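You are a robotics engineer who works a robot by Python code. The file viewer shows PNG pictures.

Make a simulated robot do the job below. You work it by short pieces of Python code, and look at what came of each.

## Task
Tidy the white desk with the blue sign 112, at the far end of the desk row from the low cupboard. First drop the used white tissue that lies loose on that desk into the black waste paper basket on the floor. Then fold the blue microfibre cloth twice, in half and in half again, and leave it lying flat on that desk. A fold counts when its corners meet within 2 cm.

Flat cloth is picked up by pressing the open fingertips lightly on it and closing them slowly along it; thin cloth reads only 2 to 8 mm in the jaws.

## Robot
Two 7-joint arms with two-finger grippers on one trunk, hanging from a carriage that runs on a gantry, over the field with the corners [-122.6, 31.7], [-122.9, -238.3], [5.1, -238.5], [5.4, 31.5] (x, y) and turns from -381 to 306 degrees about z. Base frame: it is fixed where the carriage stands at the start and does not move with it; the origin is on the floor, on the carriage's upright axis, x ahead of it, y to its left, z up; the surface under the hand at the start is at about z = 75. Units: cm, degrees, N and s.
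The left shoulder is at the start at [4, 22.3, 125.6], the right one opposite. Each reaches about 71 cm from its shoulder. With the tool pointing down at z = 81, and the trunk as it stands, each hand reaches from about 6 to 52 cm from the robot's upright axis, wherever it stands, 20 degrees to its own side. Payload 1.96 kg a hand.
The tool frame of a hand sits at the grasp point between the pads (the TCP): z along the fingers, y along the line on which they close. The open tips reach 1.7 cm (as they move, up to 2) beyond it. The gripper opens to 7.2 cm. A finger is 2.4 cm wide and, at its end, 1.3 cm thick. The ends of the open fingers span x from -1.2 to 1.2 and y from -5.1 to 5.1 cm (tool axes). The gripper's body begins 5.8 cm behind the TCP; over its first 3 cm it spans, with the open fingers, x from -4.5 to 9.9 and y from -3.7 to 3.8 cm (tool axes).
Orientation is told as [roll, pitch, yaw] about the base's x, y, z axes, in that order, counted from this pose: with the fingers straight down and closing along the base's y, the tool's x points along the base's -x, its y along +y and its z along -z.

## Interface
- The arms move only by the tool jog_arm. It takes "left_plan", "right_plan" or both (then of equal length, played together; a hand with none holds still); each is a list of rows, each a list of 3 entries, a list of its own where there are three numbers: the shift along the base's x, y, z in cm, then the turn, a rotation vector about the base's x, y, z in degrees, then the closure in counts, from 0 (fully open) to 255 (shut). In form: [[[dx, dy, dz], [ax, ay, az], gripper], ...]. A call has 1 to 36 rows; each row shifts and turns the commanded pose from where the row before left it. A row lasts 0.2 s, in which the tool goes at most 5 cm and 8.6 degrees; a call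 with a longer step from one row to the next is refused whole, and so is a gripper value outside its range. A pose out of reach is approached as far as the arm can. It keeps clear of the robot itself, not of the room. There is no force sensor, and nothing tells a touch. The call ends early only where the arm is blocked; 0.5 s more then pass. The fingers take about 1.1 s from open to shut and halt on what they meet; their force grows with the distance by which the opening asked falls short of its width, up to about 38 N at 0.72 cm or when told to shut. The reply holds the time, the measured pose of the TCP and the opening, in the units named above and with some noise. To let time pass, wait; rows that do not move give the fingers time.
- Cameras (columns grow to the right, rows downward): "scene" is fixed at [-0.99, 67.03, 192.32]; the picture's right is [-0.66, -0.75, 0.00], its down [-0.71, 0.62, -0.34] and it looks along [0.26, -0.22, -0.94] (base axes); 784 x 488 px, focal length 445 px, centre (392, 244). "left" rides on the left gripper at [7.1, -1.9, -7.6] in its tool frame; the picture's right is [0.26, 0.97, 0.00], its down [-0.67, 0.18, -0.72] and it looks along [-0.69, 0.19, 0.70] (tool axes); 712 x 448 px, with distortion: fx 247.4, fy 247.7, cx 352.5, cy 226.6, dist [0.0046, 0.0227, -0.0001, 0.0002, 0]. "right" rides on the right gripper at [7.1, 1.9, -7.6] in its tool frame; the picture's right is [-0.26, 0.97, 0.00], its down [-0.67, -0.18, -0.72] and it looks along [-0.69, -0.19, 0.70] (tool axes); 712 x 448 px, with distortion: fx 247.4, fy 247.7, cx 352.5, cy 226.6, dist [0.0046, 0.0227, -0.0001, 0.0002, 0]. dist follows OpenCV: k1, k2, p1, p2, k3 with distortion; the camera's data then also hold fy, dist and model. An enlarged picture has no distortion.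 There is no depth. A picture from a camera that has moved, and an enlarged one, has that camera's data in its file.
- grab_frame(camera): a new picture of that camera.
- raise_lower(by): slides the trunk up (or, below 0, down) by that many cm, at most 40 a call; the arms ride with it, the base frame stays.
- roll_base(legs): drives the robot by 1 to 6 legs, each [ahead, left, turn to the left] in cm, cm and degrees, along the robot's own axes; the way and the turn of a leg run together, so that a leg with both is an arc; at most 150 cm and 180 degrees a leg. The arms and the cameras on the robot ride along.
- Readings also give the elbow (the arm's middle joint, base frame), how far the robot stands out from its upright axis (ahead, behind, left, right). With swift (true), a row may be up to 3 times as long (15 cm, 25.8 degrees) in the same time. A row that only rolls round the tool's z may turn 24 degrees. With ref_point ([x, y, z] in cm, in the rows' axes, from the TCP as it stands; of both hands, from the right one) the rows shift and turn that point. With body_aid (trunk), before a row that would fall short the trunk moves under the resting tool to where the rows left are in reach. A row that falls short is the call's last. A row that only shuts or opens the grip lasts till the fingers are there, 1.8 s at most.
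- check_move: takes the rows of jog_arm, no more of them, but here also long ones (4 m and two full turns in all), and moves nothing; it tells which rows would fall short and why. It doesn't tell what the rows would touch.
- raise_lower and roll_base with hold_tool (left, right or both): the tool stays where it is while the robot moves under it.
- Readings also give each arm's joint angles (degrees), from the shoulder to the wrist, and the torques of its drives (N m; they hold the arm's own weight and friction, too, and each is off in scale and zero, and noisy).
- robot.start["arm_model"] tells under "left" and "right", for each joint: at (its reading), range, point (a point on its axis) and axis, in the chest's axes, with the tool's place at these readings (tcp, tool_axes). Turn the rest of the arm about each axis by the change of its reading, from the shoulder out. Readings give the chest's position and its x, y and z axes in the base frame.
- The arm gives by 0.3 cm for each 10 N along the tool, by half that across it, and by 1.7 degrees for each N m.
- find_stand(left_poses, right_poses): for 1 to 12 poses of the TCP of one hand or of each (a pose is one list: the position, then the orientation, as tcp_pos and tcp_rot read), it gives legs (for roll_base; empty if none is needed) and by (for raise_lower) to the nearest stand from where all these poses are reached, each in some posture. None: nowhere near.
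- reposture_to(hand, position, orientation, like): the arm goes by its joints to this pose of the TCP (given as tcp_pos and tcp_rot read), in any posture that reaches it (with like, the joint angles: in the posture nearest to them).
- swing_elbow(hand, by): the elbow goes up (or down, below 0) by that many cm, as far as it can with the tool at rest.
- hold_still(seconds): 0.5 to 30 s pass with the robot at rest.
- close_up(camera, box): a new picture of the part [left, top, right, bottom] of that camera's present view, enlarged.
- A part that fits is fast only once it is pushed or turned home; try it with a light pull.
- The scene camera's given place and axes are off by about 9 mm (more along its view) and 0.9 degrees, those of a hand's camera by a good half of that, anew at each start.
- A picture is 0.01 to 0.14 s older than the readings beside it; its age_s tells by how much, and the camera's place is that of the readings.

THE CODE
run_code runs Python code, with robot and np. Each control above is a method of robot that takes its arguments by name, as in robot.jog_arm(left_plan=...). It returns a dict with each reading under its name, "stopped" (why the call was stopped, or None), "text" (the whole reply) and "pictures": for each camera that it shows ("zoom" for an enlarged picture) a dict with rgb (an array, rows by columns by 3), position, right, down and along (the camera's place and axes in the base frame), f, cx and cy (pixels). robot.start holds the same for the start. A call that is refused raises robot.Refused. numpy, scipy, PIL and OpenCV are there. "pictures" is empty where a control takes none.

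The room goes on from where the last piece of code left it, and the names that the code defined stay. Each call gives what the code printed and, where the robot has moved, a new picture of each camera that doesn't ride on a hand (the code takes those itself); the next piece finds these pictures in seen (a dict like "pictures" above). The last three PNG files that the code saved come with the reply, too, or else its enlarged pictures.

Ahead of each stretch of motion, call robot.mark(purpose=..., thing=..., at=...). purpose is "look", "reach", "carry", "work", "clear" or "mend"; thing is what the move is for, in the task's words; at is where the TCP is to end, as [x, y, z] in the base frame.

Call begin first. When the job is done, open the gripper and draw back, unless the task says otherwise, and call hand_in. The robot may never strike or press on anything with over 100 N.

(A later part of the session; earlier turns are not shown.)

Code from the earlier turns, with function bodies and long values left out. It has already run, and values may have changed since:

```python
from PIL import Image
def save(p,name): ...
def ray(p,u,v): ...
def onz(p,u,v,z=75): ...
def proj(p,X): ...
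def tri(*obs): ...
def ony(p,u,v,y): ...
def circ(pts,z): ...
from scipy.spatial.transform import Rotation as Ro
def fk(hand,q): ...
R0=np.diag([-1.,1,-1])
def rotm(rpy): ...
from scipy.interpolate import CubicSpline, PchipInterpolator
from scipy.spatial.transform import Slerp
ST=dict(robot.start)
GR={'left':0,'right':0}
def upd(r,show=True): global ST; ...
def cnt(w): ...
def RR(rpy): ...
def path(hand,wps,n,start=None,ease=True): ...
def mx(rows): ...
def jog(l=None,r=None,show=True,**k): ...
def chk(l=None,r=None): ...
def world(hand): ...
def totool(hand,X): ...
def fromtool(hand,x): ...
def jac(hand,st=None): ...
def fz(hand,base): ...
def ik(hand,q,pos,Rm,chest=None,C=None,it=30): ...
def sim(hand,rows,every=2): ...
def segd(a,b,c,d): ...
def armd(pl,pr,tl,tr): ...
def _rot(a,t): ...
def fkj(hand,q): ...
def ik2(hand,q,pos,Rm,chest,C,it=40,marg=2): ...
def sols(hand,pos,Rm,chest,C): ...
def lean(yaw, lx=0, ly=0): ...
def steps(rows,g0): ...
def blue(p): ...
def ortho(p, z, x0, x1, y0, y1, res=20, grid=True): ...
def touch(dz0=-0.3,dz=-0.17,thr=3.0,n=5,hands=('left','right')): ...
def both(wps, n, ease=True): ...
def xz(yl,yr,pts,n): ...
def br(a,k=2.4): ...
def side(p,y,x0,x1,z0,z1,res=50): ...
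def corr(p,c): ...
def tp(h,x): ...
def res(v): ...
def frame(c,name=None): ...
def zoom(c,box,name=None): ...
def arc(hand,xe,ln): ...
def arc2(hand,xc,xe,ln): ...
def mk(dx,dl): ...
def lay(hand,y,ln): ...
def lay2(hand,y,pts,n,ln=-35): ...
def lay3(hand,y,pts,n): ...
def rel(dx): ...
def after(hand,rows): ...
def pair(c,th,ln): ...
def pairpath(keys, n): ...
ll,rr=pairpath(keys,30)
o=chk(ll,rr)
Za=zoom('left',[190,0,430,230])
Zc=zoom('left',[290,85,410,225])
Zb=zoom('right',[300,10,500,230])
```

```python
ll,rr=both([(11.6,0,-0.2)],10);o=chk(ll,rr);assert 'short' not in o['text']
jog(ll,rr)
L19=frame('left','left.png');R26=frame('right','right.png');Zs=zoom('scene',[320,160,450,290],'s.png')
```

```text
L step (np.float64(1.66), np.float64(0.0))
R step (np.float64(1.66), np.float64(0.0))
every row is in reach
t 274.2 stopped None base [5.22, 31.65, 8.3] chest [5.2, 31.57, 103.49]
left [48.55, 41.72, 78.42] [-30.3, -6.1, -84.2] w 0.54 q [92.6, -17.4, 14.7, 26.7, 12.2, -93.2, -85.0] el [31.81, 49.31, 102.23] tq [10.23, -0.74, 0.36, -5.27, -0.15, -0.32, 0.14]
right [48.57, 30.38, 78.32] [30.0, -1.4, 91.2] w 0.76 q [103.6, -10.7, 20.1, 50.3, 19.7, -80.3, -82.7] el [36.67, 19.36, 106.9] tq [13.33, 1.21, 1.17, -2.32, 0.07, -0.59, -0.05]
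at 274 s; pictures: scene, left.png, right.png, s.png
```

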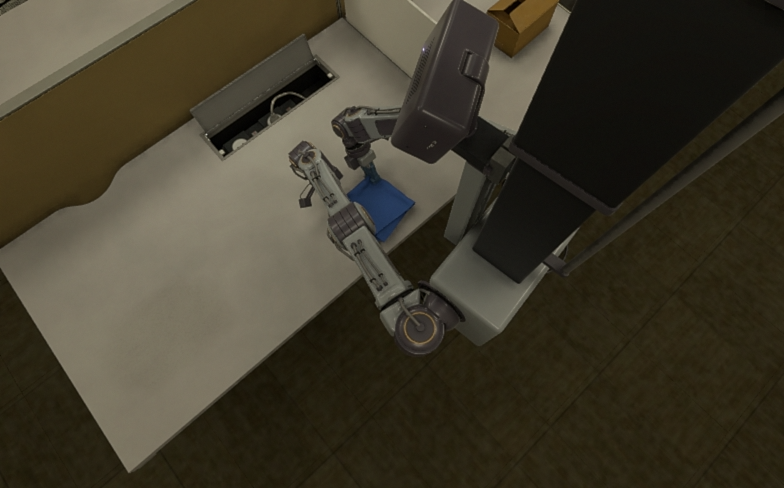

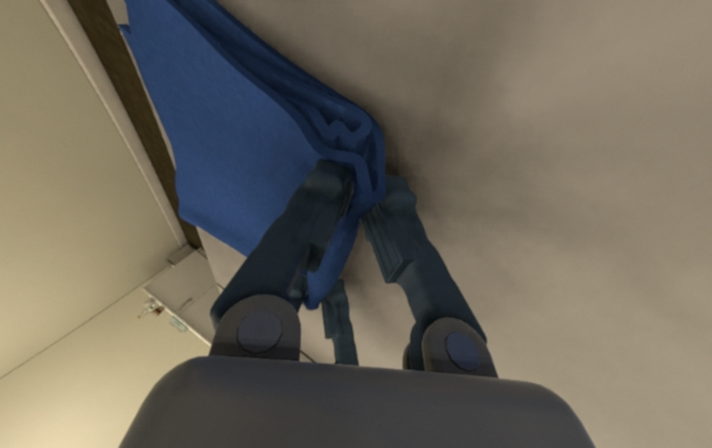

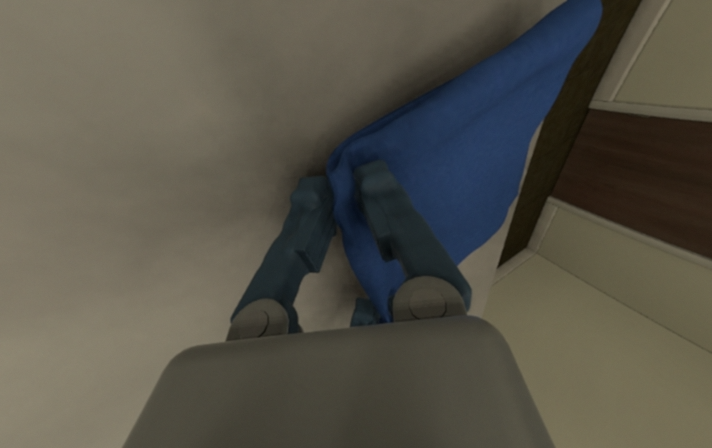

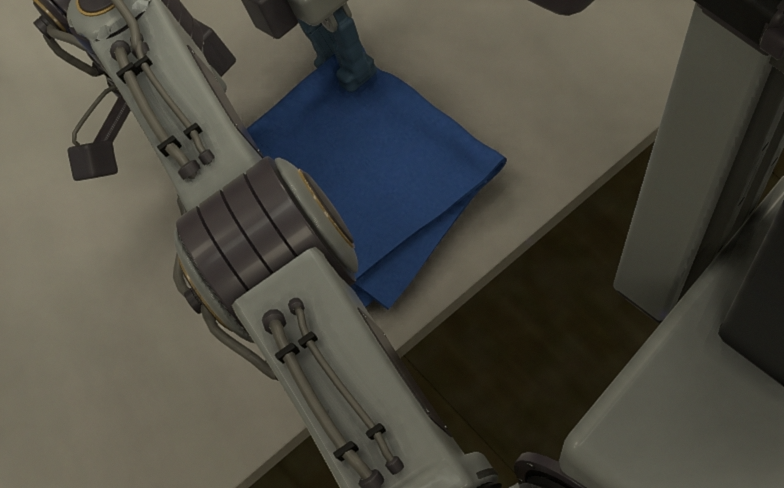

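```python
Zs=zoom('scene',[350,175,425,250]);Image.fromarray(br(Zs['rgb'],2)).save('s.png')
Image.fromarray(np.hstack([ortho(Zs,75.9,28,52,23,50,28),ortho(L19,76.2,28,52,23,50,28)])).save('o.png')
Za=zoom('left',[100,0,400,230]);Image.fromarray(br(Za['rgb'],2.6)).save('a.png')
```

```text
at 274 s; pictures: s.png, o.png, a.png
```

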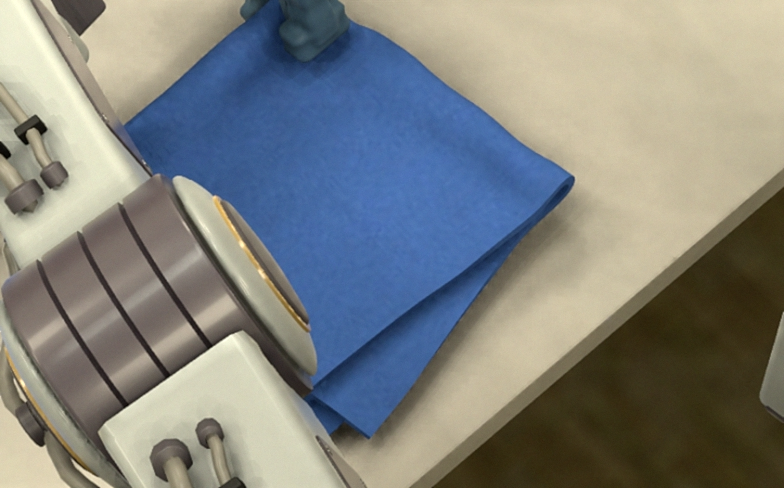

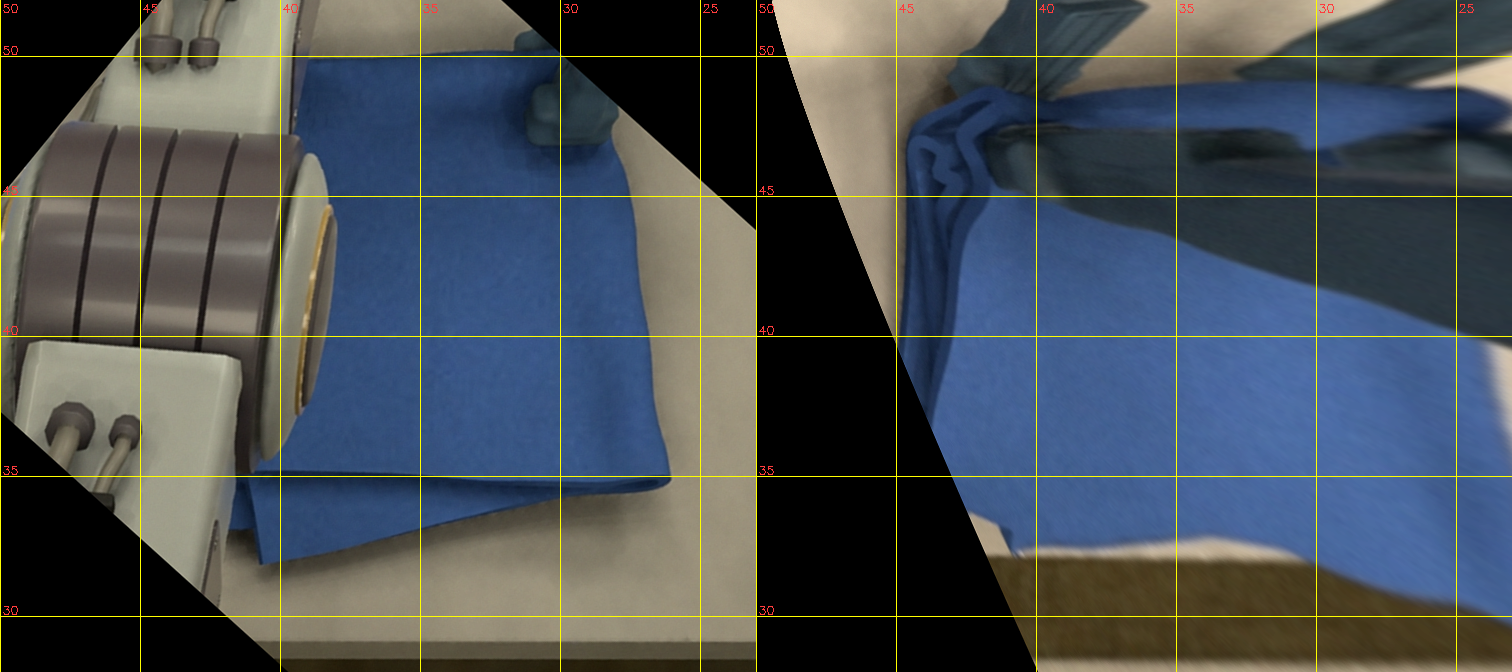

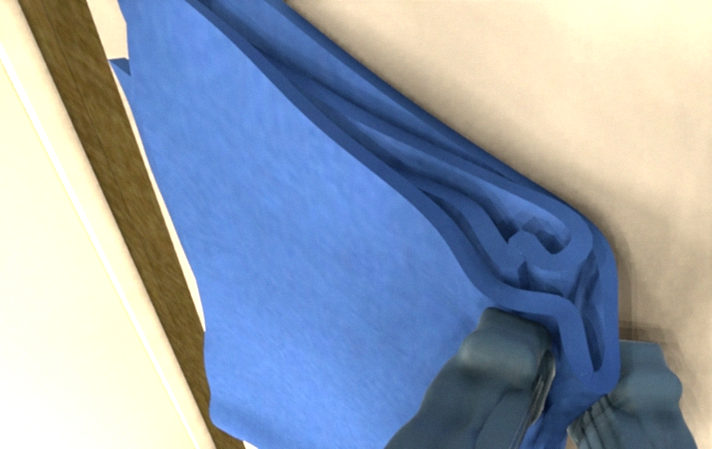

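```python
def pose(h): return np.array(ST[h+'_tcp_pos'],float),RR(ST[h+'_tcp_rot'])
def tip(p,R_,d=1.35): return p+R_.apply([0,0,-d])
pL,RL=pose('left');pR,RRt=pose('right');tL,tR=tip(pL,RL),tip(pR,RRt);SP=np.linalg.norm(tL-tR);print(tL,tR,SP)
Ry=lambda a:Ro.from_euler('y',a,degrees=True);Rx=lambda a:Ro.from_euler('x',a,degrees=True)
BL,BR=Ry(-30)*RL,Ry(-30)*RRt
def tilt(P,phi,ln,fr=0.65):
    P=np.array(P,float);Rl=Rx(-phi)*Ry(ln)*BL;Rr_=Rx(-phi*fr)*Ry(ln)*BR
    Q=P+Rx(-phi).apply([0,SP-0.1,0]);return (Q-Rl.apply([0,0,-1.35]),Rl),(P-Rr_.apply([0,0,-1.35]),Rr_)
def keypath(fn,keys,n,g=(255,255),w=0.25):
    k=np.array(keys,float);seg=np.maximum(np.linalg.norm(np.diff(k[:,:3],axis=0),axis=1),np.abs(np.diff(k[:,3:],axis=0)).max(1)*w);s=np.r_[0,np.cumsum(seg)]/seg.sum()
    m=min(3,n//3);v=np.ones(n);v[:m]=np.arange(1,m+1)/(m+1);v[n-m:]=np.arange(m,0,-1)/(m+1);t=np.r_[0,np.cumsum(v)]/v.sum()
    K=PchipInterpolator(s,k)(np.clip(t,0,1));PP=[fn(x[:3],*x[3:]) for x in K]
    return [[[(PP[i+1][j][0]-PP[i][j][0]).tolist(),np.degrees((PP[i+1][j][1]*PP[i][j][1].inv()).as_rotvec()).tolist(),g[j]] for i in range(n)] for j in (0,1)]
for fr in (0.65,0.5,0.35):
    keys=[list(tR)+[0,30],[44,29,86,30,12],[41,27,94,52,2],[40,26,99,62,0]]
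    ll,rr=keypath(lambda P,a,b:tilt(P,a,b,fr),keys,18);print(fr);o=chk(ll,rr)
    if 'short' not in o['text']:break
_=sim('left',ll,6);_=sim('right',rr,6)
```

```text
[47.88 41.53 77.26] [47.89 30.39 77.15] 11.134067202527964
0.65
L step (np.float64(1.4), np.float64(5.94))
R step (np.float64(1.63), np.float64(4.55))
right hand would fall short: row 12, 13, 14, 15, 16, 17, 18 (row 12: the arm would meet the robot's body; short by 0.8 cm and 1.0 degrees; the last pose is in reach with the trunk moved by 40.0 cm; with body_aid the robot looks for a place from which the rows are in reach)
0.5
L step (np.float64(1.4), np.float64(5.94))
R step (np.float64(1.63), np.float64(4.04))
right hand would fall short: row 15, 16, 17, 18 (row 15: the arm would meet the robot's body; short by 0.7 cm and 1.0 degrees; the last pose is in reach with the trunk moved by 5.0 cm; with body_aid the robot looks for a place from which the rows are in reach)
0.35
L step (np.float64(1.4), np.float64(5.94))
R step (np.float64(1.63), np.float64(3.62))
every row is in reach
5 [45.35 40.41 80.6 ] err 0.00 [110.   9.  40.  77.  15. -55. -95.] el [ 30.55  59.9  110.59] j5 [45.74 50.95 99.95]
11 [41.6  36.08 84.92] err 0.00 [108.  29.  50. 102.   1. -31. -96.] el [ 27.45  68.11 109.16] j5 [39.36 55.15 98.49]
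17 [39.99 32.55 89.83] err 0.00 [104.  33.  56. 110.  -8. -24. -94.] el [ 26.71  69.69 107.63] j5 [37.12 54.69 98.12]
5 [45.37 29.61 84.88] err 0.00 [128. -10.  28.  81.  29. -63. -78.] el [ 32.82  18.81 117.32] j5 [ 45.25  30.91 106.22]
11 [41.61 27.8  93.51] err 0.00 [152. -12.  35.  99.  35. -61. -76.] el [ 25.21  18.79 124.59] j5 [ 37.02  32.01 114.13]
17 [ 40.    26.49 100.26] err 0.00 [165. -15.  34. 100.  37. -71. -82.] el [ 19.73  19.41 126.84] j5 [ 33.54  32.47 118.94]
at 274 s; pictures: scene
```

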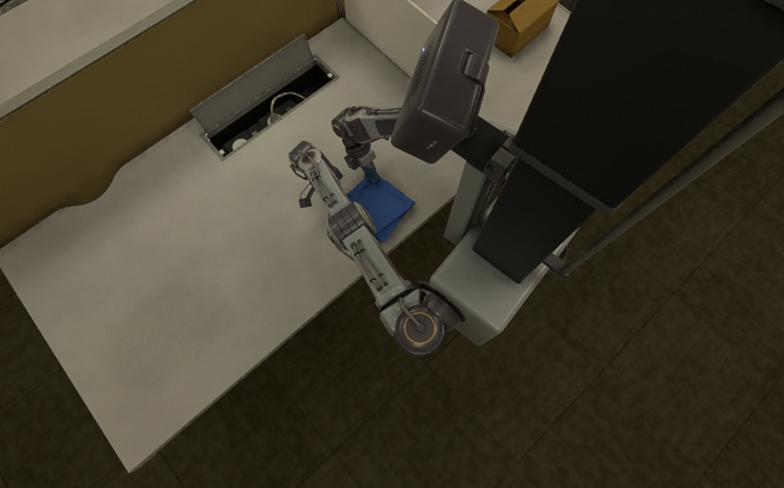

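```python
for fr in (0.8,0.65,0.55):
    keys=[list(tR)+[0,30],[45,27,86,30,12],[43,22,94,52,2],[42,19,98.5,62,0]]
    ll,rr=keypath(lambda P,a,b:tilt(P,a,b,fr),keys,18);print(fr);o=chk(ll,rr)
    if 'short' not in o['text']:break
if 'short' not in o['text']:
    robot.mark(purpose='mend',thing='blue microfibre cloth',at=[42,20,99.5])
    jog(ll,rr);FR=fr
    L20=frame('left','left.png');R27=frame('right','right.png');Zs=zoom('scene',[320,110,460,250],'s.png')
```

```text
0.8
L step (np.float64(1.71), np.float64(6.24))
R step (np.float64(1.69), np.float64(5.37))
right hand would fall short: row 11, 12, 13, 14, 15, 16, 17, 18 (row 11: the arm would meet the robot's body; short by 0.7 cm and 2.0 degrees; the last pose is in reach with the trunk moved by 10.0 cm; with body_aid the robot looks for a place from which the rows are in reach)
0.65
L step (np.float64(1.71), np.float64(6.24))
R step (np.float64(1.7), np.float64(4.77))
right hand would fall short: row 16, 17, 18 (row 16: the arm would meet the robot's body; short by 0.8 cm and 1.0 degrees; the last pose is in reach with the trunk moved by 5.0 cm; with body_aid the robot looks for a place from which the rows are in reach)
0.55
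L step (np.float64(1.71), np.float64(6.24))
R step (np.float64(1.71), np.float64(4.4))
every row is in reach
t 278.7 stopped None base [5.22, 31.65, 8.3] chest [5.22, 31.56, 103.51]
left [41.96, 25.58, 89.26] [-4.9, -69.9, -84.7] w 0.54 q [97.4, 20.0, 64.4, 98.7, -3.7, -20.1, -91.9] el [29.85, 64.38, 105.81] tq [8.9, -0.98, 5.72, -0.69, -1.82, -0.12, 0.16]
right [42.03, 19.64, 99.5] [1.2, 33.7, 92.1] w 0.73 q [155.8, -14.3, 33.1, 98.2, 68.6, -62.7, -107.8] el [23.21, 19.29, 125.31] tq [8.41, 2.85, -1.9, -2.62, 0.79, 0.14, -0.01]
at 280 s; pictures: scene, left.png, right.png, s.png
```

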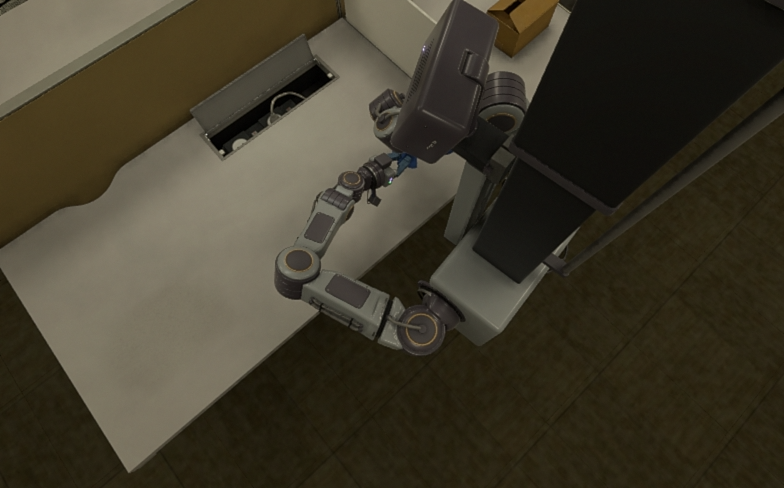

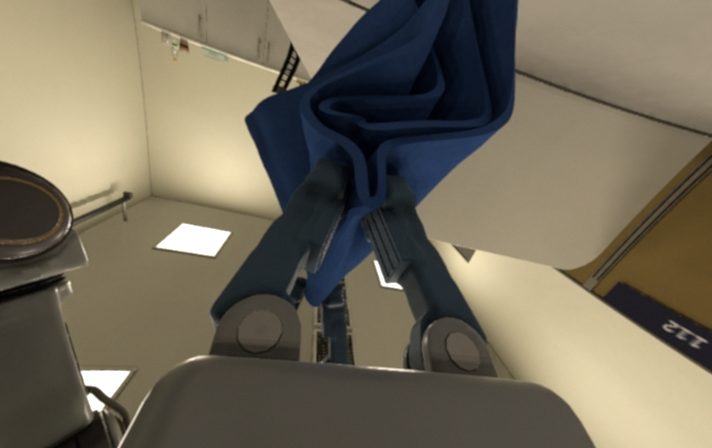

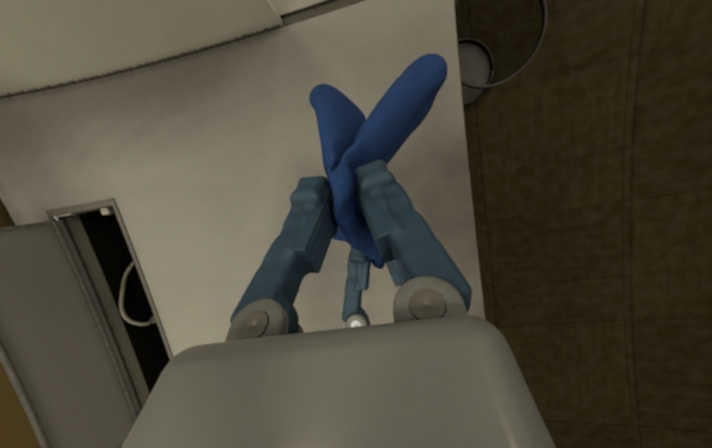

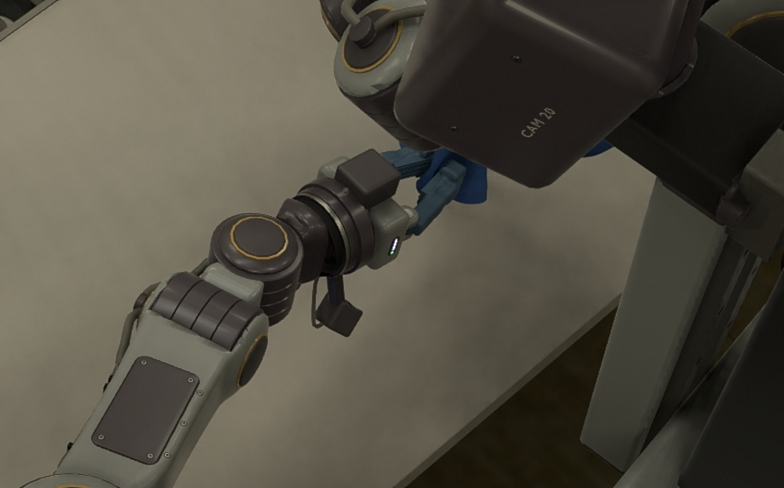

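```python
Za=zoom('left',[230,0,540,220]);Image.fromarray(br(Za['rgb'],3.2)).save('a.png')
Zb=zoom('right',[280,40,470,280]);Image.fromarray(br(Zb['rgb'],2.4)).save('b.png')
```

```text
at 280 s; pictures: a.png, b.png
```

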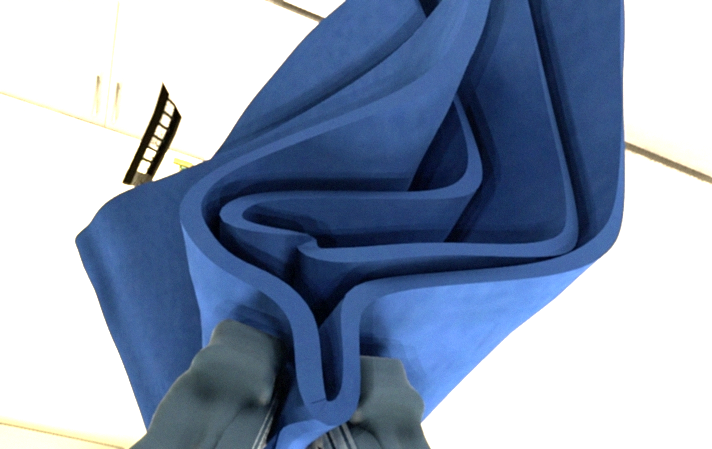

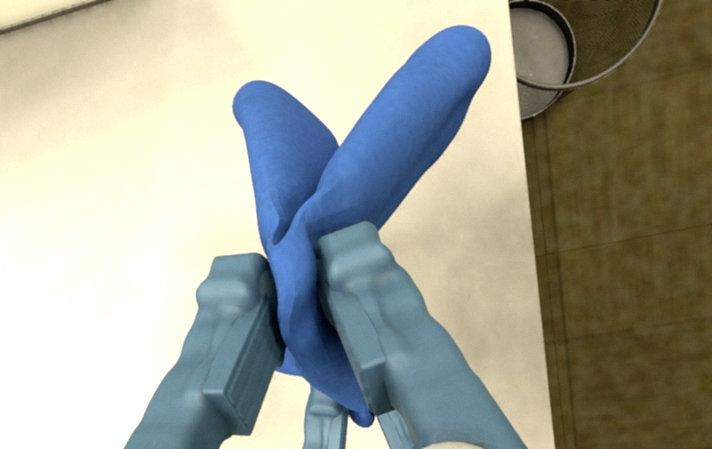

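```python
def horiz(az,el=0):
    # tool pointing toward azimuth az, el degrees below the horizontal, camera underneath
    return Ro.from_euler('z',az,degrees=True)*Ry(-(90-el))
keys=[[42,19,98.5,62,0],[44,24,96,25,0],[46,28,94,-10,0]]
l0,r0=keypath(lambda P,a,b:tilt(P,a,b,FR),keys,12)
print(mx(l0),mx(r0))
sl,sr=after('left',l0),after('right',r0)
l1=[[[0.1,0.2,0.3],[0,0,0],255]]*2
r1=[[[0,-0.2,0.3],[0,0,0],cnt(3)],[[0,-0.8,1.0],[0,0,0],cnt(4)]]
sl,sr=after('left',l0+l1),after('right',r0+r1)
l2=path('left',[([48,42,101],lean(-30),255),([50,44,104.5],lean(45),255)],22,start=sl)
r2=path('right',[([44,22,96],lean(70,-10),None),([41,26,92],horiz(50,40),None),([42,35,89.5],horiz(45,0),None)],22,start=sr)
for r_ in r2:r_[2]=cnt(4)
ll,rr=l0+l1+l2,r0+r1+r2;o=chk(ll,rr)
pl=sim('left',ll,6);pr=sim('right',rr,6)
```

```text
(np.float64(2.24), np.float64(8.0)) (np.float64(1.2), np.float64(4.4))
L step (np.float64(2.24), np.float64(8.0))
R step (np.float64(1.63), np.float64(6.01))
right hand would fall short: row 28, 29, 30, 31, 32, 33 (row 28: joint 4 at its end (1 is at the shoulder); short by 0.8 cm and 6.0 degrees; another posture of the arm reaches the last pose; with body_aid the robot looks for a place from which the rows are in reach)
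5 [43.9  34.68 92.39] err 0.00 [126.  17.  57.  97.  24. -37. -85.] el [ 26.73  62.4  117.28] j5 [ 39.72  47.63 111.22]
11 [45.96 38.95 97.31] err 0.00 [143. -12.  41.  76.  41. -64. -94.] el [ 23.5   49.32 122.41] j5 [ 39.75  37.61 117.65]
17 [46.74 40.26 98.88] err 0.00 [143. -12.  41.  72.  47. -66. -84.] el [ 23.76  49.65 122.25] j5 [ 40.61  38.3  118.92]
23 [ 48.04  42.05 101.07] err 0.00 [140. -13.  40.  60.  62. -71. -59.] el [ 24.75  49.36 121.19] j5 [ 42.38  38.75 120.66]
29 [ 49.21  43.33 103.09] err 0.00 [136. -20.  27.  45.  71. -84. -33.] el [ 25.75  46.77 119.07] j5 [ 44.42  38.35 121.12]
35 [ 50.   44.  104.5] err 0.00 [134. -23.  17.  39.  66. -93.  -1.] el [ 26.14  46.08 118.19] j5 [ 45.2   38.99 121.41]
5 [43.97 24.09 97.25] err 0.00 [149.   0.  42.  96.  61. -56. -97.] el [ 26.95  14.06 124.91] j5 [ 38.25  29.68 117.69]
11 [46.03 27.75 95.22] err 0.01 [141.  14.  49.  97.  51. -46. -90.] el [ 30.36   8.52 122.49] j5 [ 41.04  25.31 117.2 ]
17 [44.71 22.91 96.27] err 0.00 [148.  22.  50. 109.  56. -38. -77.] el [ 28.12   4.46 123.68] j5 [ 37.85  21.8  118.35]
23 [41.91 23.44 94.04] err 0.00 [147.  44.  53. 135.  47.  -9. -50.] el [ 26.94  -4.51 119.66] j5 [ 32.69  14.59 114.56]
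29 [41.07 28.16 91.11] err 10.16 [ 43.  49. 147. 144.  64.  35. -74.] el [29.08 -6.27 91.7 ] j5 [ 32.7   10.7  102.77]
35 [42.  35.  89.5] err 0.00 [  -1.   23.  142.  135.   -4.   31. -165.] el [15.33  2.03 78.75] j5 [26.18 17.92 86.08]
at 280 s; pictures: scene
```

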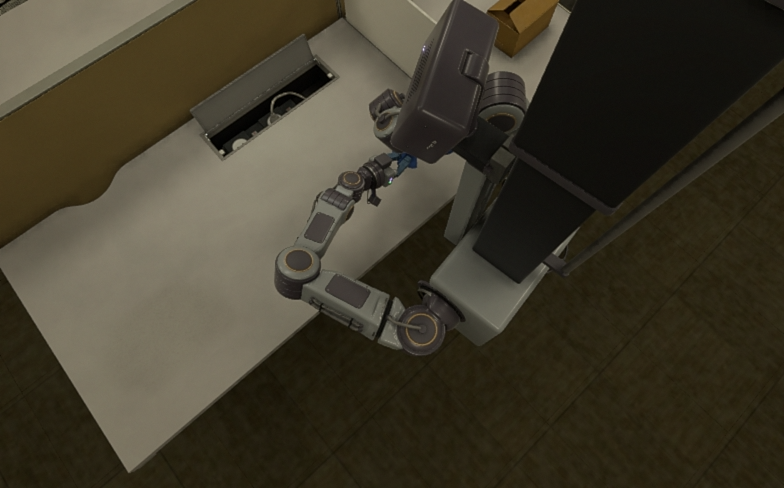

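```python
l2=path('left',[([46.5,43,101],lean(0),255),([46,46,104.5],lean(88),255)],22,start=sl)
for az,el in ((88,20),(80,25),(75,30)):
    r2=path('right',[([45.5,24,96],lean(88,0,-30),None),([45,32,91],horiz(az,el),None)],22,start=sr)
    for r_ in r2:r_[2]=cnt(4)
    ll,rr=l0+l1+l2,r0+r1+r2
    # the left yaw needs more rows than 8.6 degrees a row allow: split in two calls
    l2=path('left',[([46.5,43,101],lean(0),255),([46,46,104.5],lean(88),255)],22,start=sl)
    o=chk(l0+l1+l2,rr)
    if 'short' not in o['text']:break
print(az,el);pr=sim('right',rr,6)
```

```text
L step (np.float64(2.24), np.float64(9.27))
R step (np.float64(1.28), np.float64(4.4))
every row is in reach
88 20
5 [43.97 24.09 97.25] err 0.00 [149.   0.  42.  96.  61. -56. -97.] el [ 26.95  14.06 124.91] j5 [ 38.25  29.68 117.69]
11 [46.03 27.75 95.22] err 0.01 [141.  14.  49.  97.  51. -46. -90.] el [ 30.36   8.52 122.49] j5 [ 41.04  25.31 117.2 ]
17 [45.82 25.15 96.44] err 0.00 [143.  26.  50. 103.  48. -44. -90.] el [ 29.6    3.   121.92] j5 [ 41.05  19.66 118.05]
23 [45.43 24.1  95.79] err 0.00 [139.  46.  51. 112.  38. -37. -90.] el [ 28.87  -5.06 117.1 ] j5 [ 41.16  11.28 114.7 ]
29 [45.14 27.1  93.61] err 0.00 [125.  56.  53. 117.  18. -27. -92.] el [ 29.45  -8.07 111.56] j5 [ 41.45   8.09 107.26]
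35 [45. 32. 91.] err 0.01 [108.  53.  55. 115.  -2. -19. -96.] el [ 32.23  -6.56 107.33] j5 [41.96  9.75 99.39]
at 280 s; pictures: scene
```

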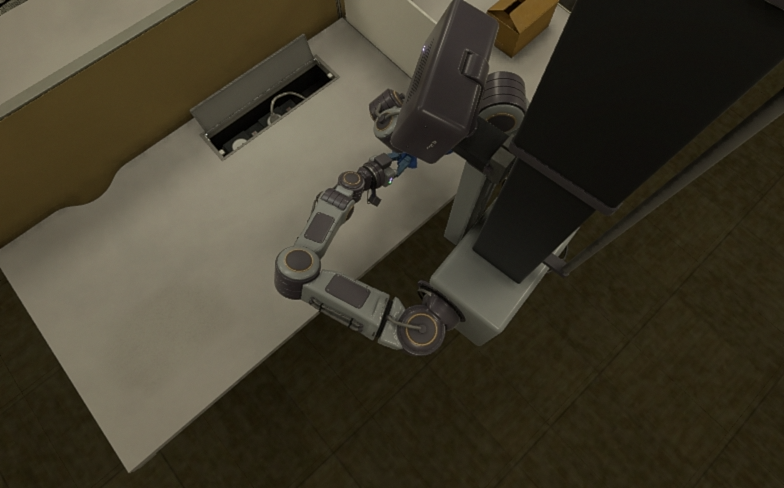

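```python
robot.mark(purpose='mend',thing='blue microfibre cloth',at=[46,46,104.5])
jog(l0+l1,r0+r1,show=False);print(ST['stopped'],ST['left_gripper_width'])
l2=path('left',[([46.5,43,101],lean(0),255),([46,46,104.5],lean(88),255)],26)
r2=path('right',[([45.5,24,96],lean(88,0,-30),None),([45,32,91],horiz(88,20),None)],26)
o=chk(l2,r2);assert 'short' not in o['text']
jog(l2,r2)
L21=frame('left','left.png');R28=frame('right','right.png');Zs=zoom('scene',[270,130,430,290],'s.png')
```

```text
None 0.54
L step (np.float64(0.42), np.float64(7.67))
R step (np.float64(1.08), np.float64(2.81))
every row is in reach
t 289.4 stopped None base [5.22, 31.65, 8.3] chest [5.14, 31.43, 103.41]
left [45.98, 45.92, 104.64] [-0.1, 0.2, 88.0] w 0.54 q [145.3, -7.1, 39.5, 64.3, 69.8, -72.6, 47.8] el [22.61, 51.62, 123.49] tq [8.34, 3.95, 0.39, -5.93, -0.03, -0.08, 0.07]
right [45.08, 32.03, 90.88] [-0.2, -70.0, 88.4] w 4.03 q [107.7, 51.9, 54.7, 114.7, -3.0, -19.6, -96.1] el [32.01, -6.36, 107.43] tq [9.17, -0.82, 9.07, 0.46, -1.31, -0.21, -0.05]
at 291 s; pictures: scene, left.png, right.png, s.png
```

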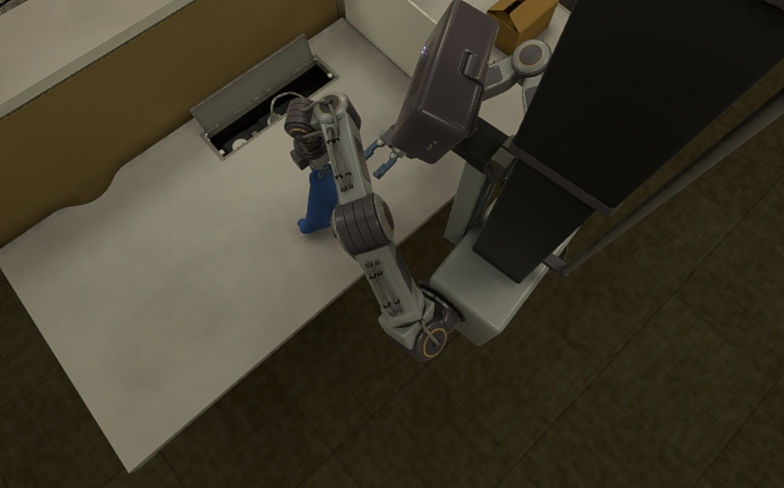

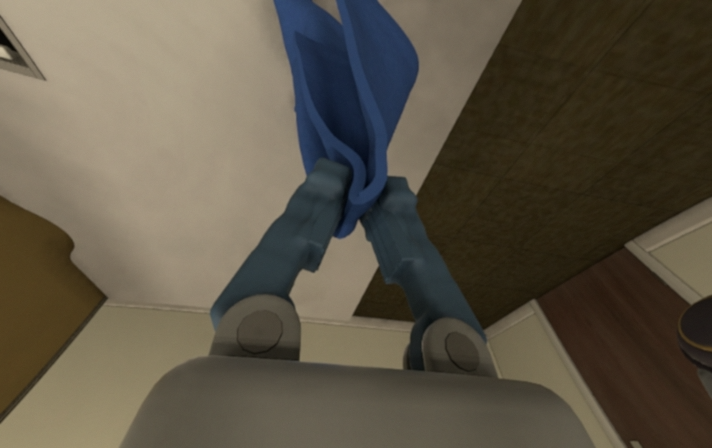

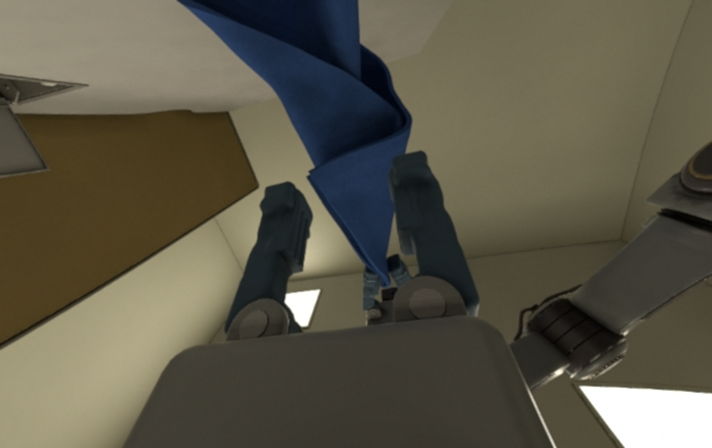

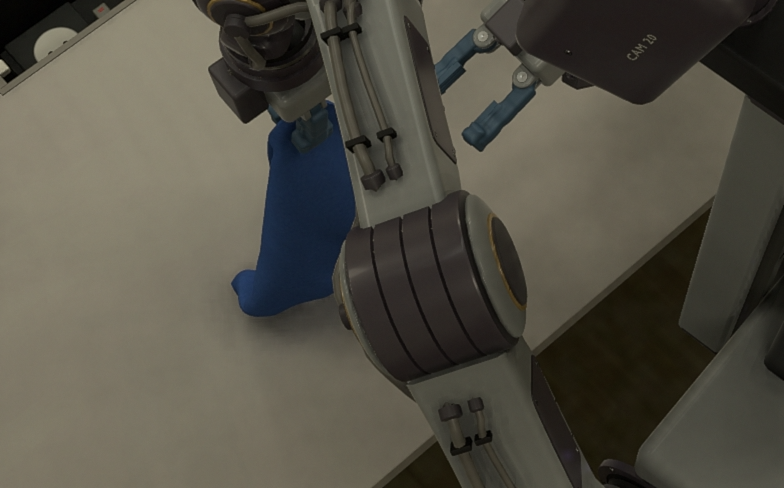

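```python
Za=zoom('right',[250,90,450,300]);Image.fromarray(br(Za['rgb'],3)).save('a.png')
Zb=zoom('right',[150,0,450,189]);Image.fromarray(br(Zb['rgb'],3)).save('b.png')
Zc=zoom('left',[240,0,450,200]);Image.fromarray(br(Zc['rgb'],2.4)).save('c.png')
for y in (38,40,42,44,46): print(y,ony(R28,309,173,y))
```

```text
38 [48.42 38.   89.81]
40 [49.13 40.   90.16]
42 [49.84 42.   90.5 ]
44 [50.56 44.   90.85]
46 [51.27 46.   91.2 ]
at 291 s; pictures: a.png, b.png, c.png
```

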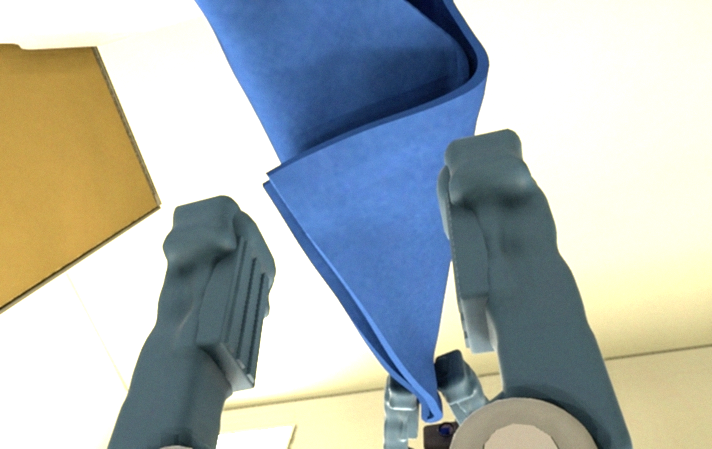

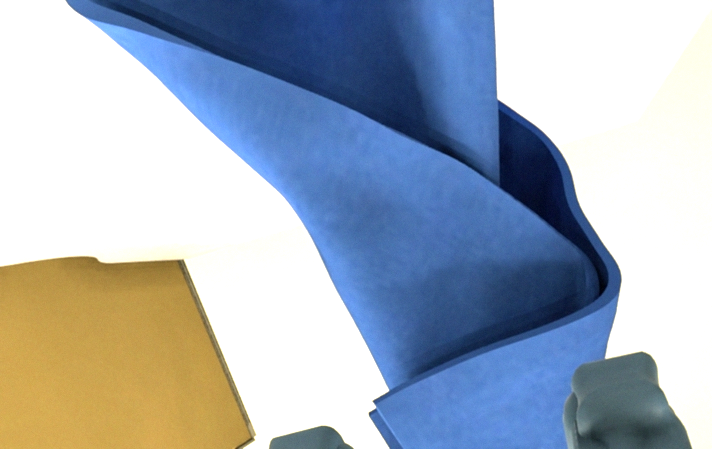

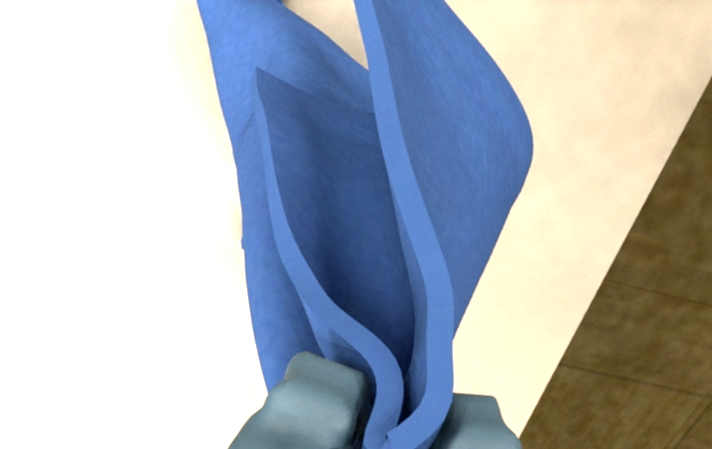

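```python
A_,e=tri((Za,264,184),(Zc,258,68));print('rear corner',A_,e)
ap,e=tri((Za,432,420),(Zc,385,445));print('apex',ap,e,np.linalg.norm(ap-A_))
def epi(pa,ua,va,pb,ys):
    return [(y,np.round(ony(pa,ua,va,y),1).tolist(),np.round(proj(pb,ony(pa,ua,va,y))).tolist()) for y in ys]
for r_ in epi(Za,268,173,Zc,(37,38,39,40,41,42)): print('front corner',r_,round(np.linalg.norm(np.array(r_[1])-ap),1))
for r_ in epi(Za,488,65,Zc,(41,42,43,44,45,46,47,48)): print('flute',r_)
for r_ in epi(Za,315,262,Zc,(40,41,42,43,44)): print('edge',r_)
ZA1,ZC1=Za,Zc
```

```text
rear corner [50.44 42.9  90.9 ] [0.02, 0.02]
apex [ 46.32  44.48 104.96] [0.07, 0.07] 14.73268006207163
front corner (37, [48.0, 37.0, 89.5], [389.0, -215.0]) 17.3
front corner (38, [48.4, 38.0, 89.7], [365.0, -158.0]) 16.7
front corner (39, [48.7, 39.0, 89.9], [343.0, -105.0]) 16.2
front corner (40, [49.1, 40.0, 90.0], [323.0, -56.0]) 15.9
front corner (41, [49.4, 41.0, 90.2], [304.0, -10.0]) 15.5
front corner (42, [49.8, 42.0, 90.4], [286.0, 33.0]) 15.2
flute (41, [41.3, 41.0, 88.5], [562.0, 63.0])
flute (42, [41.2, 42.0, 88.6], [551.0, 101.0])
flute (43, [41.1, 43.0, 88.6], [541.0, 137.0])
flute (44, [41.1, 44.0, 88.7], [531.0, 170.0])
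flute (45, [41.0, 45.0, 88.8], [522.0, 201.0])
flute (46, [40.9, 46.0, 88.8], [514.0, 230.0])
flute (47, [40.8, 47.0, 88.9], [506.0, 257.0])
flute (48, [40.7, 48.0, 89.0], [498.0, 283.0])
edge (40, [48.4, 40.0, 93.5], [342.0, -43.0])
edge (41, [48.7, 41.0, 93.9], [320.0, 12.0])
edge (42, [49.0, 42.0, 94.3], [299.0, 63.0])
edge (43, [49.4, 43.0, 94.6], [280.0, 112.0])
edge (44, [49.7, 44.0, 95.0], [261.0, 158.0])
at 291 s; pictures: none, as the robot has not moved
```

```python
def frame_from(zdir,updir):
    z=np.array(zdir,float);z/=np.linalg.norm(z);x=-(np.array(updir,float)-z*(z@updir));x/=np.linalg.norm(x);y=np.cross(z,x)
    return Ro.from_matrix(np.array([x,y,z]).T@R0.T)
Bc=np.array([48.7,38.9,89.9]);e1=np.array([-0.08,0.27,0.96]);G4=cnt(3.4)
for az in (140,132,124,116):
    d=np.array([np.cos(np.radians(az)),np.sin(np.radians(az)),0]);d=d-e1*(d@e1);d/=np.linalg.norm(d)
    Rg=frame_from(d,e1);pre=Bc+1.6*e1-4.5*d;fin=Bc+1.6*e1+0.5*d
    rr=steps(path('right',[([49,33,91.8],Slerp([0,1],Ro.concatenate([pose('right')[1],Rg]))(0.5),G4),(pre,Rg,G4)],10),GR['right'])
    r3=path('right',[(fin,Rg,G4)],3,start=after('right',rr))
    print(az,d,pre);o=chk(r=rr+r3)
    if 'short' not in o['text']:break
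_=sim('right',rr+r3,4)
if 'short' not in o['text']:
    robot.mark(purpose='mend',thing='blue microfibre cloth',at=fin.tolist())
    jog(r=rr)
    R29=frame('right','right.png');Za=zoom('right',[220,70,480,290]);Image.fromarray(br(Za['rgb'],3)).save('a.png')
```

```text
140 [-0.77  0.6  -0.23] [52.03 36.65 92.48]
R step (np.float64(1.67), np.float64(7.49))
right hand would fall short: row 9, 10 (row 9: the arm is stretched; short by 0.8 cm and 3.0 degrees; another posture of the arm reaches the last pose; with body_aid the robot looks for a place from which the rows are in reach)
132 [-0.67  0.7  -0.25] [51.59 36.19 92.57]
R step (np.float64(1.67), np.float64(6.33))
every row is in reach
3 [48.04 32.59 91.55] err 0.00 [103.  42.  58.  92.  -6. -47. -94.] el [ 35.11  -2.43 106.83] j5 [48.42 11.31 99.23]
7 [51.14 35.3  92.42] err 0.01 [ 90.  16.  68.  46.  -8. -89. -91.] el [ 38.44   8.8  102.58] j5 [56.19 18.16 97.98]
11 [49.35 38.52 91.73] err 0.00 [ 88.  10.  69.  41.  -8. -92. -91.] el [ 38.35  11.92 101.64] j5 [55.68 22.02 97.02]
12 [48.24 39.68 91.31] err 0.00 [ 89.  10.  68.  46.  -8. -88. -91.] el [ 38.38  11.66 101.8 ] j5 [54.9  22.84 96.7 ]
t 293.0 stopped None base [5.22, 31.65, 8.3] chest [5.14, 31.46, 103.41]
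left [45.99, 45.92, 104.63] [-0.1, 0.2, 87.9] w 0.54 q [145.3, -7.2, 39.5, 64.3, 69.8, -72.6, 47.8] el [23.06, 51.44, 123.12] tq [7.92, 5.0, 0.61, -5.37, -0.05, 0.0, 0.14]
right [51.55, 36.23, 92.7] [26.7, -73.5, 106.3] w 3.34 q [87.1, 6.4, 70.2, 27.6, -6.2, -101.9, -91.8] el [38.2, 13.63, 101.24] tq [13.25, -0.38, 4.45, -0.51, -0.43, -0.33, 0.01]
at 293 s; pictures: scene, right.png, a.png
```

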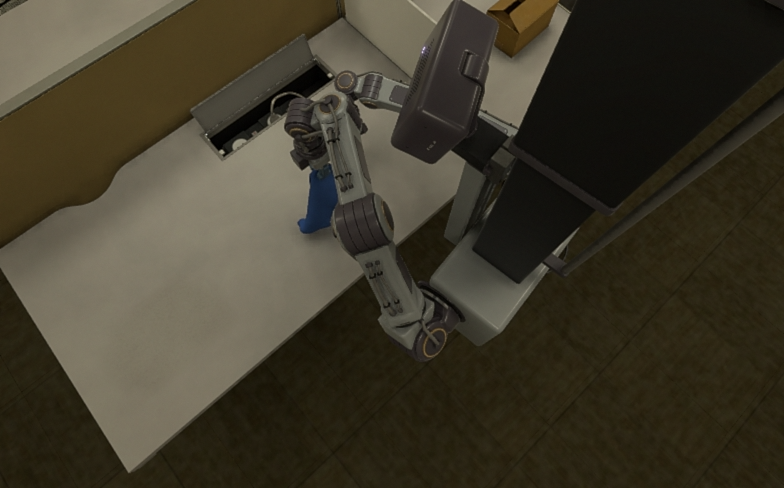

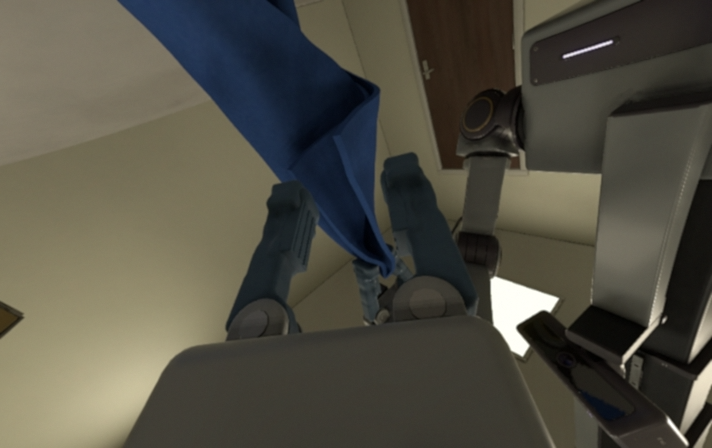

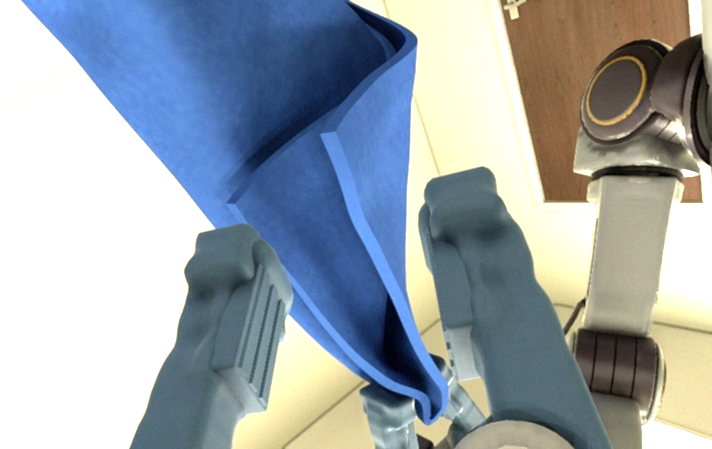

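```python
Bc,e=tri((ZA1,270,174),(Za,328,134));print('B',Bc,e,totool('right',Bc))
A2,e=tri((ZA1,264,184),(Za,230,203));print('A',A2,e,totool('right',A2))
F_,e=tri((ZA1,486,62),(Za,414,40));print('flute',F_,e,totool('right',F_))
# a point 5 cm up the edge, by the epipolar match
best=min(((tri((ZA1,u,v),(Za,374,250))[1][0],u,v) for u,v in [(270+t*(390-270),174+t*(365-174)) for t in np.linspace(0.1,0.9,33)]))
E_=tri((ZA1,best[1],best[2]),(Za,374,250))[0];print('edge',best,E_,totool('right',E_))
```

```text
B [48.72 39.11 89.99] [0.06, 0.06] [ 1.59 -0.17  4.59]
A [50.53 43.21 91.  ] [0.04, 0.04] [-0.35 -4.1   5.97]
flute [41.15 43.34 88.85] [0.31, 0.31] [ 0.92  2.44 12.91]
edge (0.03, np.float64(327.0), np.float64(264.725)) [48.08 40.26 93.87] [-2.5   0.03  4.84]
at 293 s; pictures: none, as the robot has not moved
```

```python
tgt=fromtool('right',[0.05,0.25,5.2])
rr=path('right',[(tgt,None,G4)],5)+[[[0,0,0],[0,0,0],255]]
jog(r=rr)
Za=zoom('right',[220,70,480,290]);Image.fromarray(br(Za['rgb'],3)).save('a.png')
```

```text
t 295.5 stopped None base [5.22, 31.65, 8.3] chest [5.14, 31.43, 103.41]
left [45.99, 45.9, 104.63] [-0.1, 0.2, 87.9] w 0.54 q [145.3, -7.2, 39.6, 64.3, 69.8, -72.6, 47.8] el [23.06, 51.44, 123.12] tq [8.06, 4.55, 0.54, -5.63, -0.01, -0.06, 0.18]
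right [47.87, 39.66, 91.4] [26.7, -73.5, 106.1] w 0.26 q [89.4, 11.5, 67.6, 48.7, -9.4, -86.3, -89.8] el [38.68, 11.52, 102.23] tq [13.24, -0.29, 6.63, -0.01, -0.65, -0.18, 0.03]
at 296 s; pictures: scene, a.png
```

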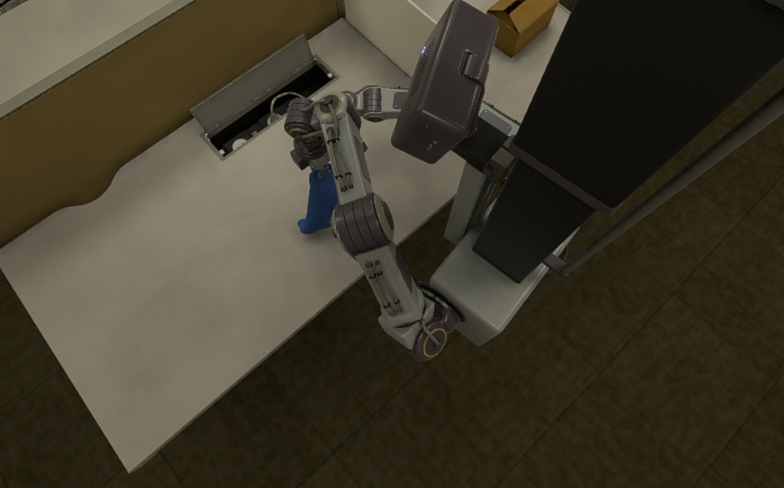

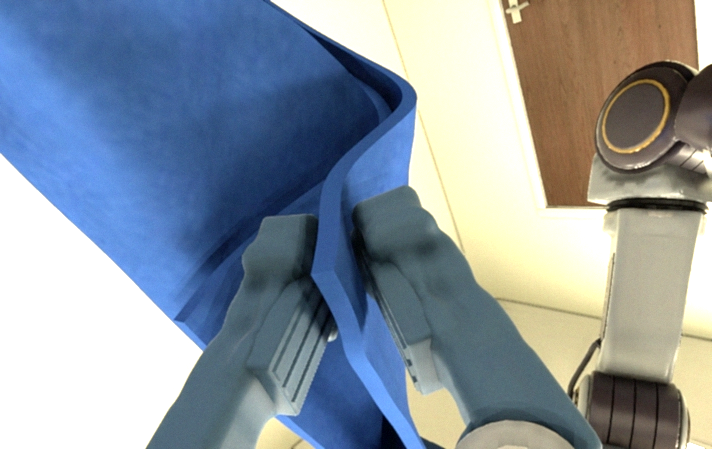

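```python
l0=path('left',[([45.5,46,102.5],lean(45),255),([45,45.5,100],lean(0),255)],14)
r0=path('right',[([46.5,35.5,96],Ro.from_euler('z',115,degrees=True)*Ry(-42),255),([44.5,33,102.5],lean(95),255)],14)
l1=[[[0,0.2,0.2],[0,0,0],cnt(2.5)],[[0,1.0,0.8],[0,0,0],G4]];r1=[[[0,0,0],[0,0,0],255]]*2
l2=path('left',[([44.5,52,99],lean(-45,0,25),G4),([44,50,91],horiz(-90,20),G4)],19,start=after('left',l0+l1))
r2=path('right',[([44,32,105],lean(90),255)],19,start=after('right',r0+r1))
for r_ in l2:r_[2]=G4
ll,rr=l0+l1+l2,r0+r1+r2;o=chk(ll,rr);pl=sim('left',ll,7);pr=sim('right',rr,7)
if 'short' not in o['text'] and max(mx(ll)[1],mx(rr)[1])<8.6:
    robot.mark(purpose='mend',thing='blue microfibre cloth',at=[44,32,119])
    jog(ll,rr)
    L22=frame('left','left.png')
```

```text
L step (np.float64(1.28), np.float64(7.99))
R step (np.float64(1.34), np.float64(7.56))
every row is in reach
6 [ 45.49  46.   102.44] err 0.00 [148.  -3.  39.  76.  53. -68.  20.] el [ 21.69  53.33 124.33] j5 [ 39.6   43.37 122.34]
13 [ 45.   45.5 100. ] err 0.00 [150.  -2.  35.  85.  37. -64. -10.] el [ 21.02  53.65 124.83] j5 [ 38.83  44.38 120.29]
20 [ 44.75  50.33 100.4 ] err 0.00 [153.  13.  30.  93.  26. -60. -32.] el [ 19.03  60.51 125.17] j5 [ 37.9   53.65 120.61]
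27 [44.3  51.89 96.89] err 0.00 [145.  36.  25.  99.   1. -54. -67.] el [ 18.37  70.31 119.76] j5 [ 37.14  65.47 112.8 ]
34 [44. 50. 91.] err 0.01 [116.  46.  33.  93. -26. -56. -91.] el [ 21.59  74.09 109.71] j5 [38.21 69.85 98.32]
6 [46.31 35.15 96.63] err 0.00 [134.  18.  41.  89.   3. -55. -86.] el [ 32.71   6.74 119.5 ] j5 [ 46.45  20.75 113.29]
13 [ 44.5  33.  102.5] err 0.01 [156.  -7.  35.  85.  23. -70. -74.] el [ 23.9   16.55 125.95] j5 [ 38.38  30.69 122.18]
20 [ 44.39  32.78 103.05] err 0.00 [157.  -7.  35.  85.  24. -71. -74.] el [ 23.67  16.39 126.12] j5 [ 38.23  30.52 122.63]
27 [ 44.17  32.34 104.14] err 0.00 [158.  -6.  35.  84.  25. -73. -73.] el [ 23.19  16.09 126.43] j5 [ 37.91  30.19 123.53]
34 [ 44.  32. 105.] err 0.00 [159.  -6.  35.  84.  25. -74. -72.] el [ 22.81  15.87 126.66] j5 [ 37.65  29.93 124.23]
t 307.1 stopped None base [5.22, 31.65, 8.3] chest [5.13, 31.43, 103.46]
left [43.92, 49.84, 90.94] [-0.7, -70.1, -89.3] w 3.37 q [116.0, 45.0, 31.6, 92.8, -28.7, -55.6, -89.6] el [21.66, 73.73, 110.04] tq [8.11, -2.67, 4.77, -1.44, -1.71, 0.01, 0.08]
right [44.06, 31.93, 105.0] [0.2, 0.0, 90.3] w 0.26 q [158.7, -5.5, 35.7, 84.3, 28.7, -73.4, -74.4] el [22.96, 15.91, 126.72] tq [8.34, 3.39, 0.02, -3.67, 0.07, -0.11, 0.04]
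at 308 s; pictures: scene, left.png
```

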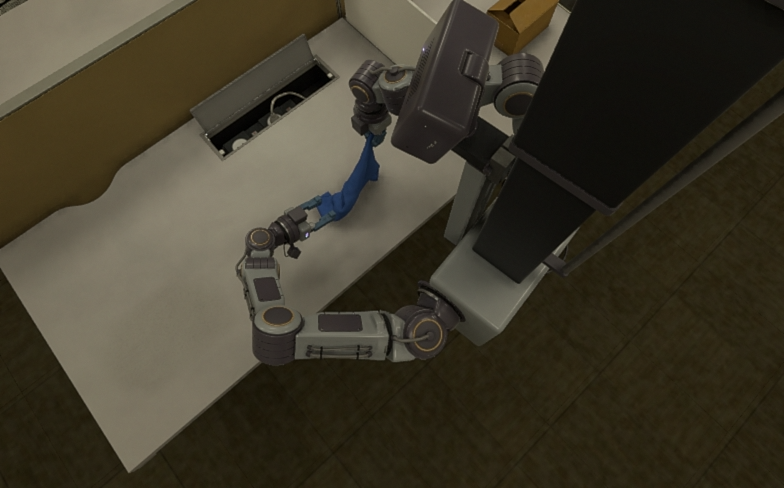

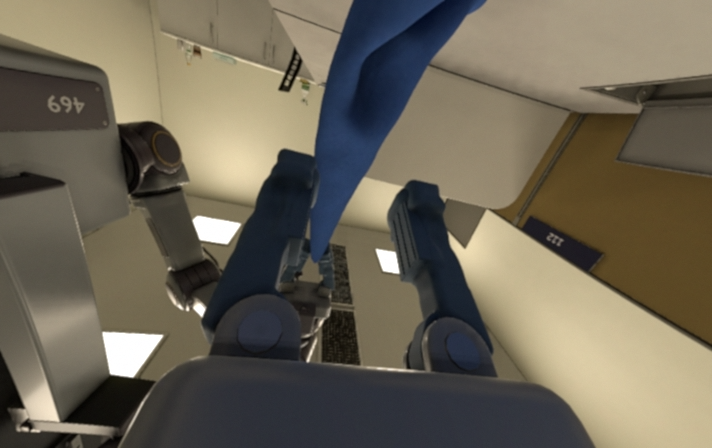

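```python
upd(robot.raise_lower(by=16.5,hold_tool='left'))
L23=frame('left');R30=frame('right');Zs=zoom('scene',[290,90,430,250],'s.png')
Image.fromarray(br(L23['rgb'],2)).save('left.png');Image.fromarray(br(R30['rgb'],1.6)).save('right.png')
```

```text
t 313.8 stopped None base [5.22, 31.65, 8.3] chest [4.98, 31.46, 120.01]
left [43.93, 49.91, 90.93] [-0.8, -70.2, -89.1] w 3.37 q [82.3, 36.1, 38.8, 69.4, -35.9, -56.3, -99.9] el [25.49, 70.93, 114.98] tq [8.83, -0.68, 3.26, -0.85, -1.58, -0.07, 0.05]
right [43.94, 31.88, 121.44] [0.2, 0.0, 90.3] w 0.26 q [158.5, -5.4, 36.2, 84.1, 30.0, -73.3, -75.2] el [23.34, 15.72, 143.3] tq [8.12, 3.64, 0.38, -3.44, 0.11, -0.1, 0.05]
at 316 s; pictures: scene, s.png, left.png, right.png
```

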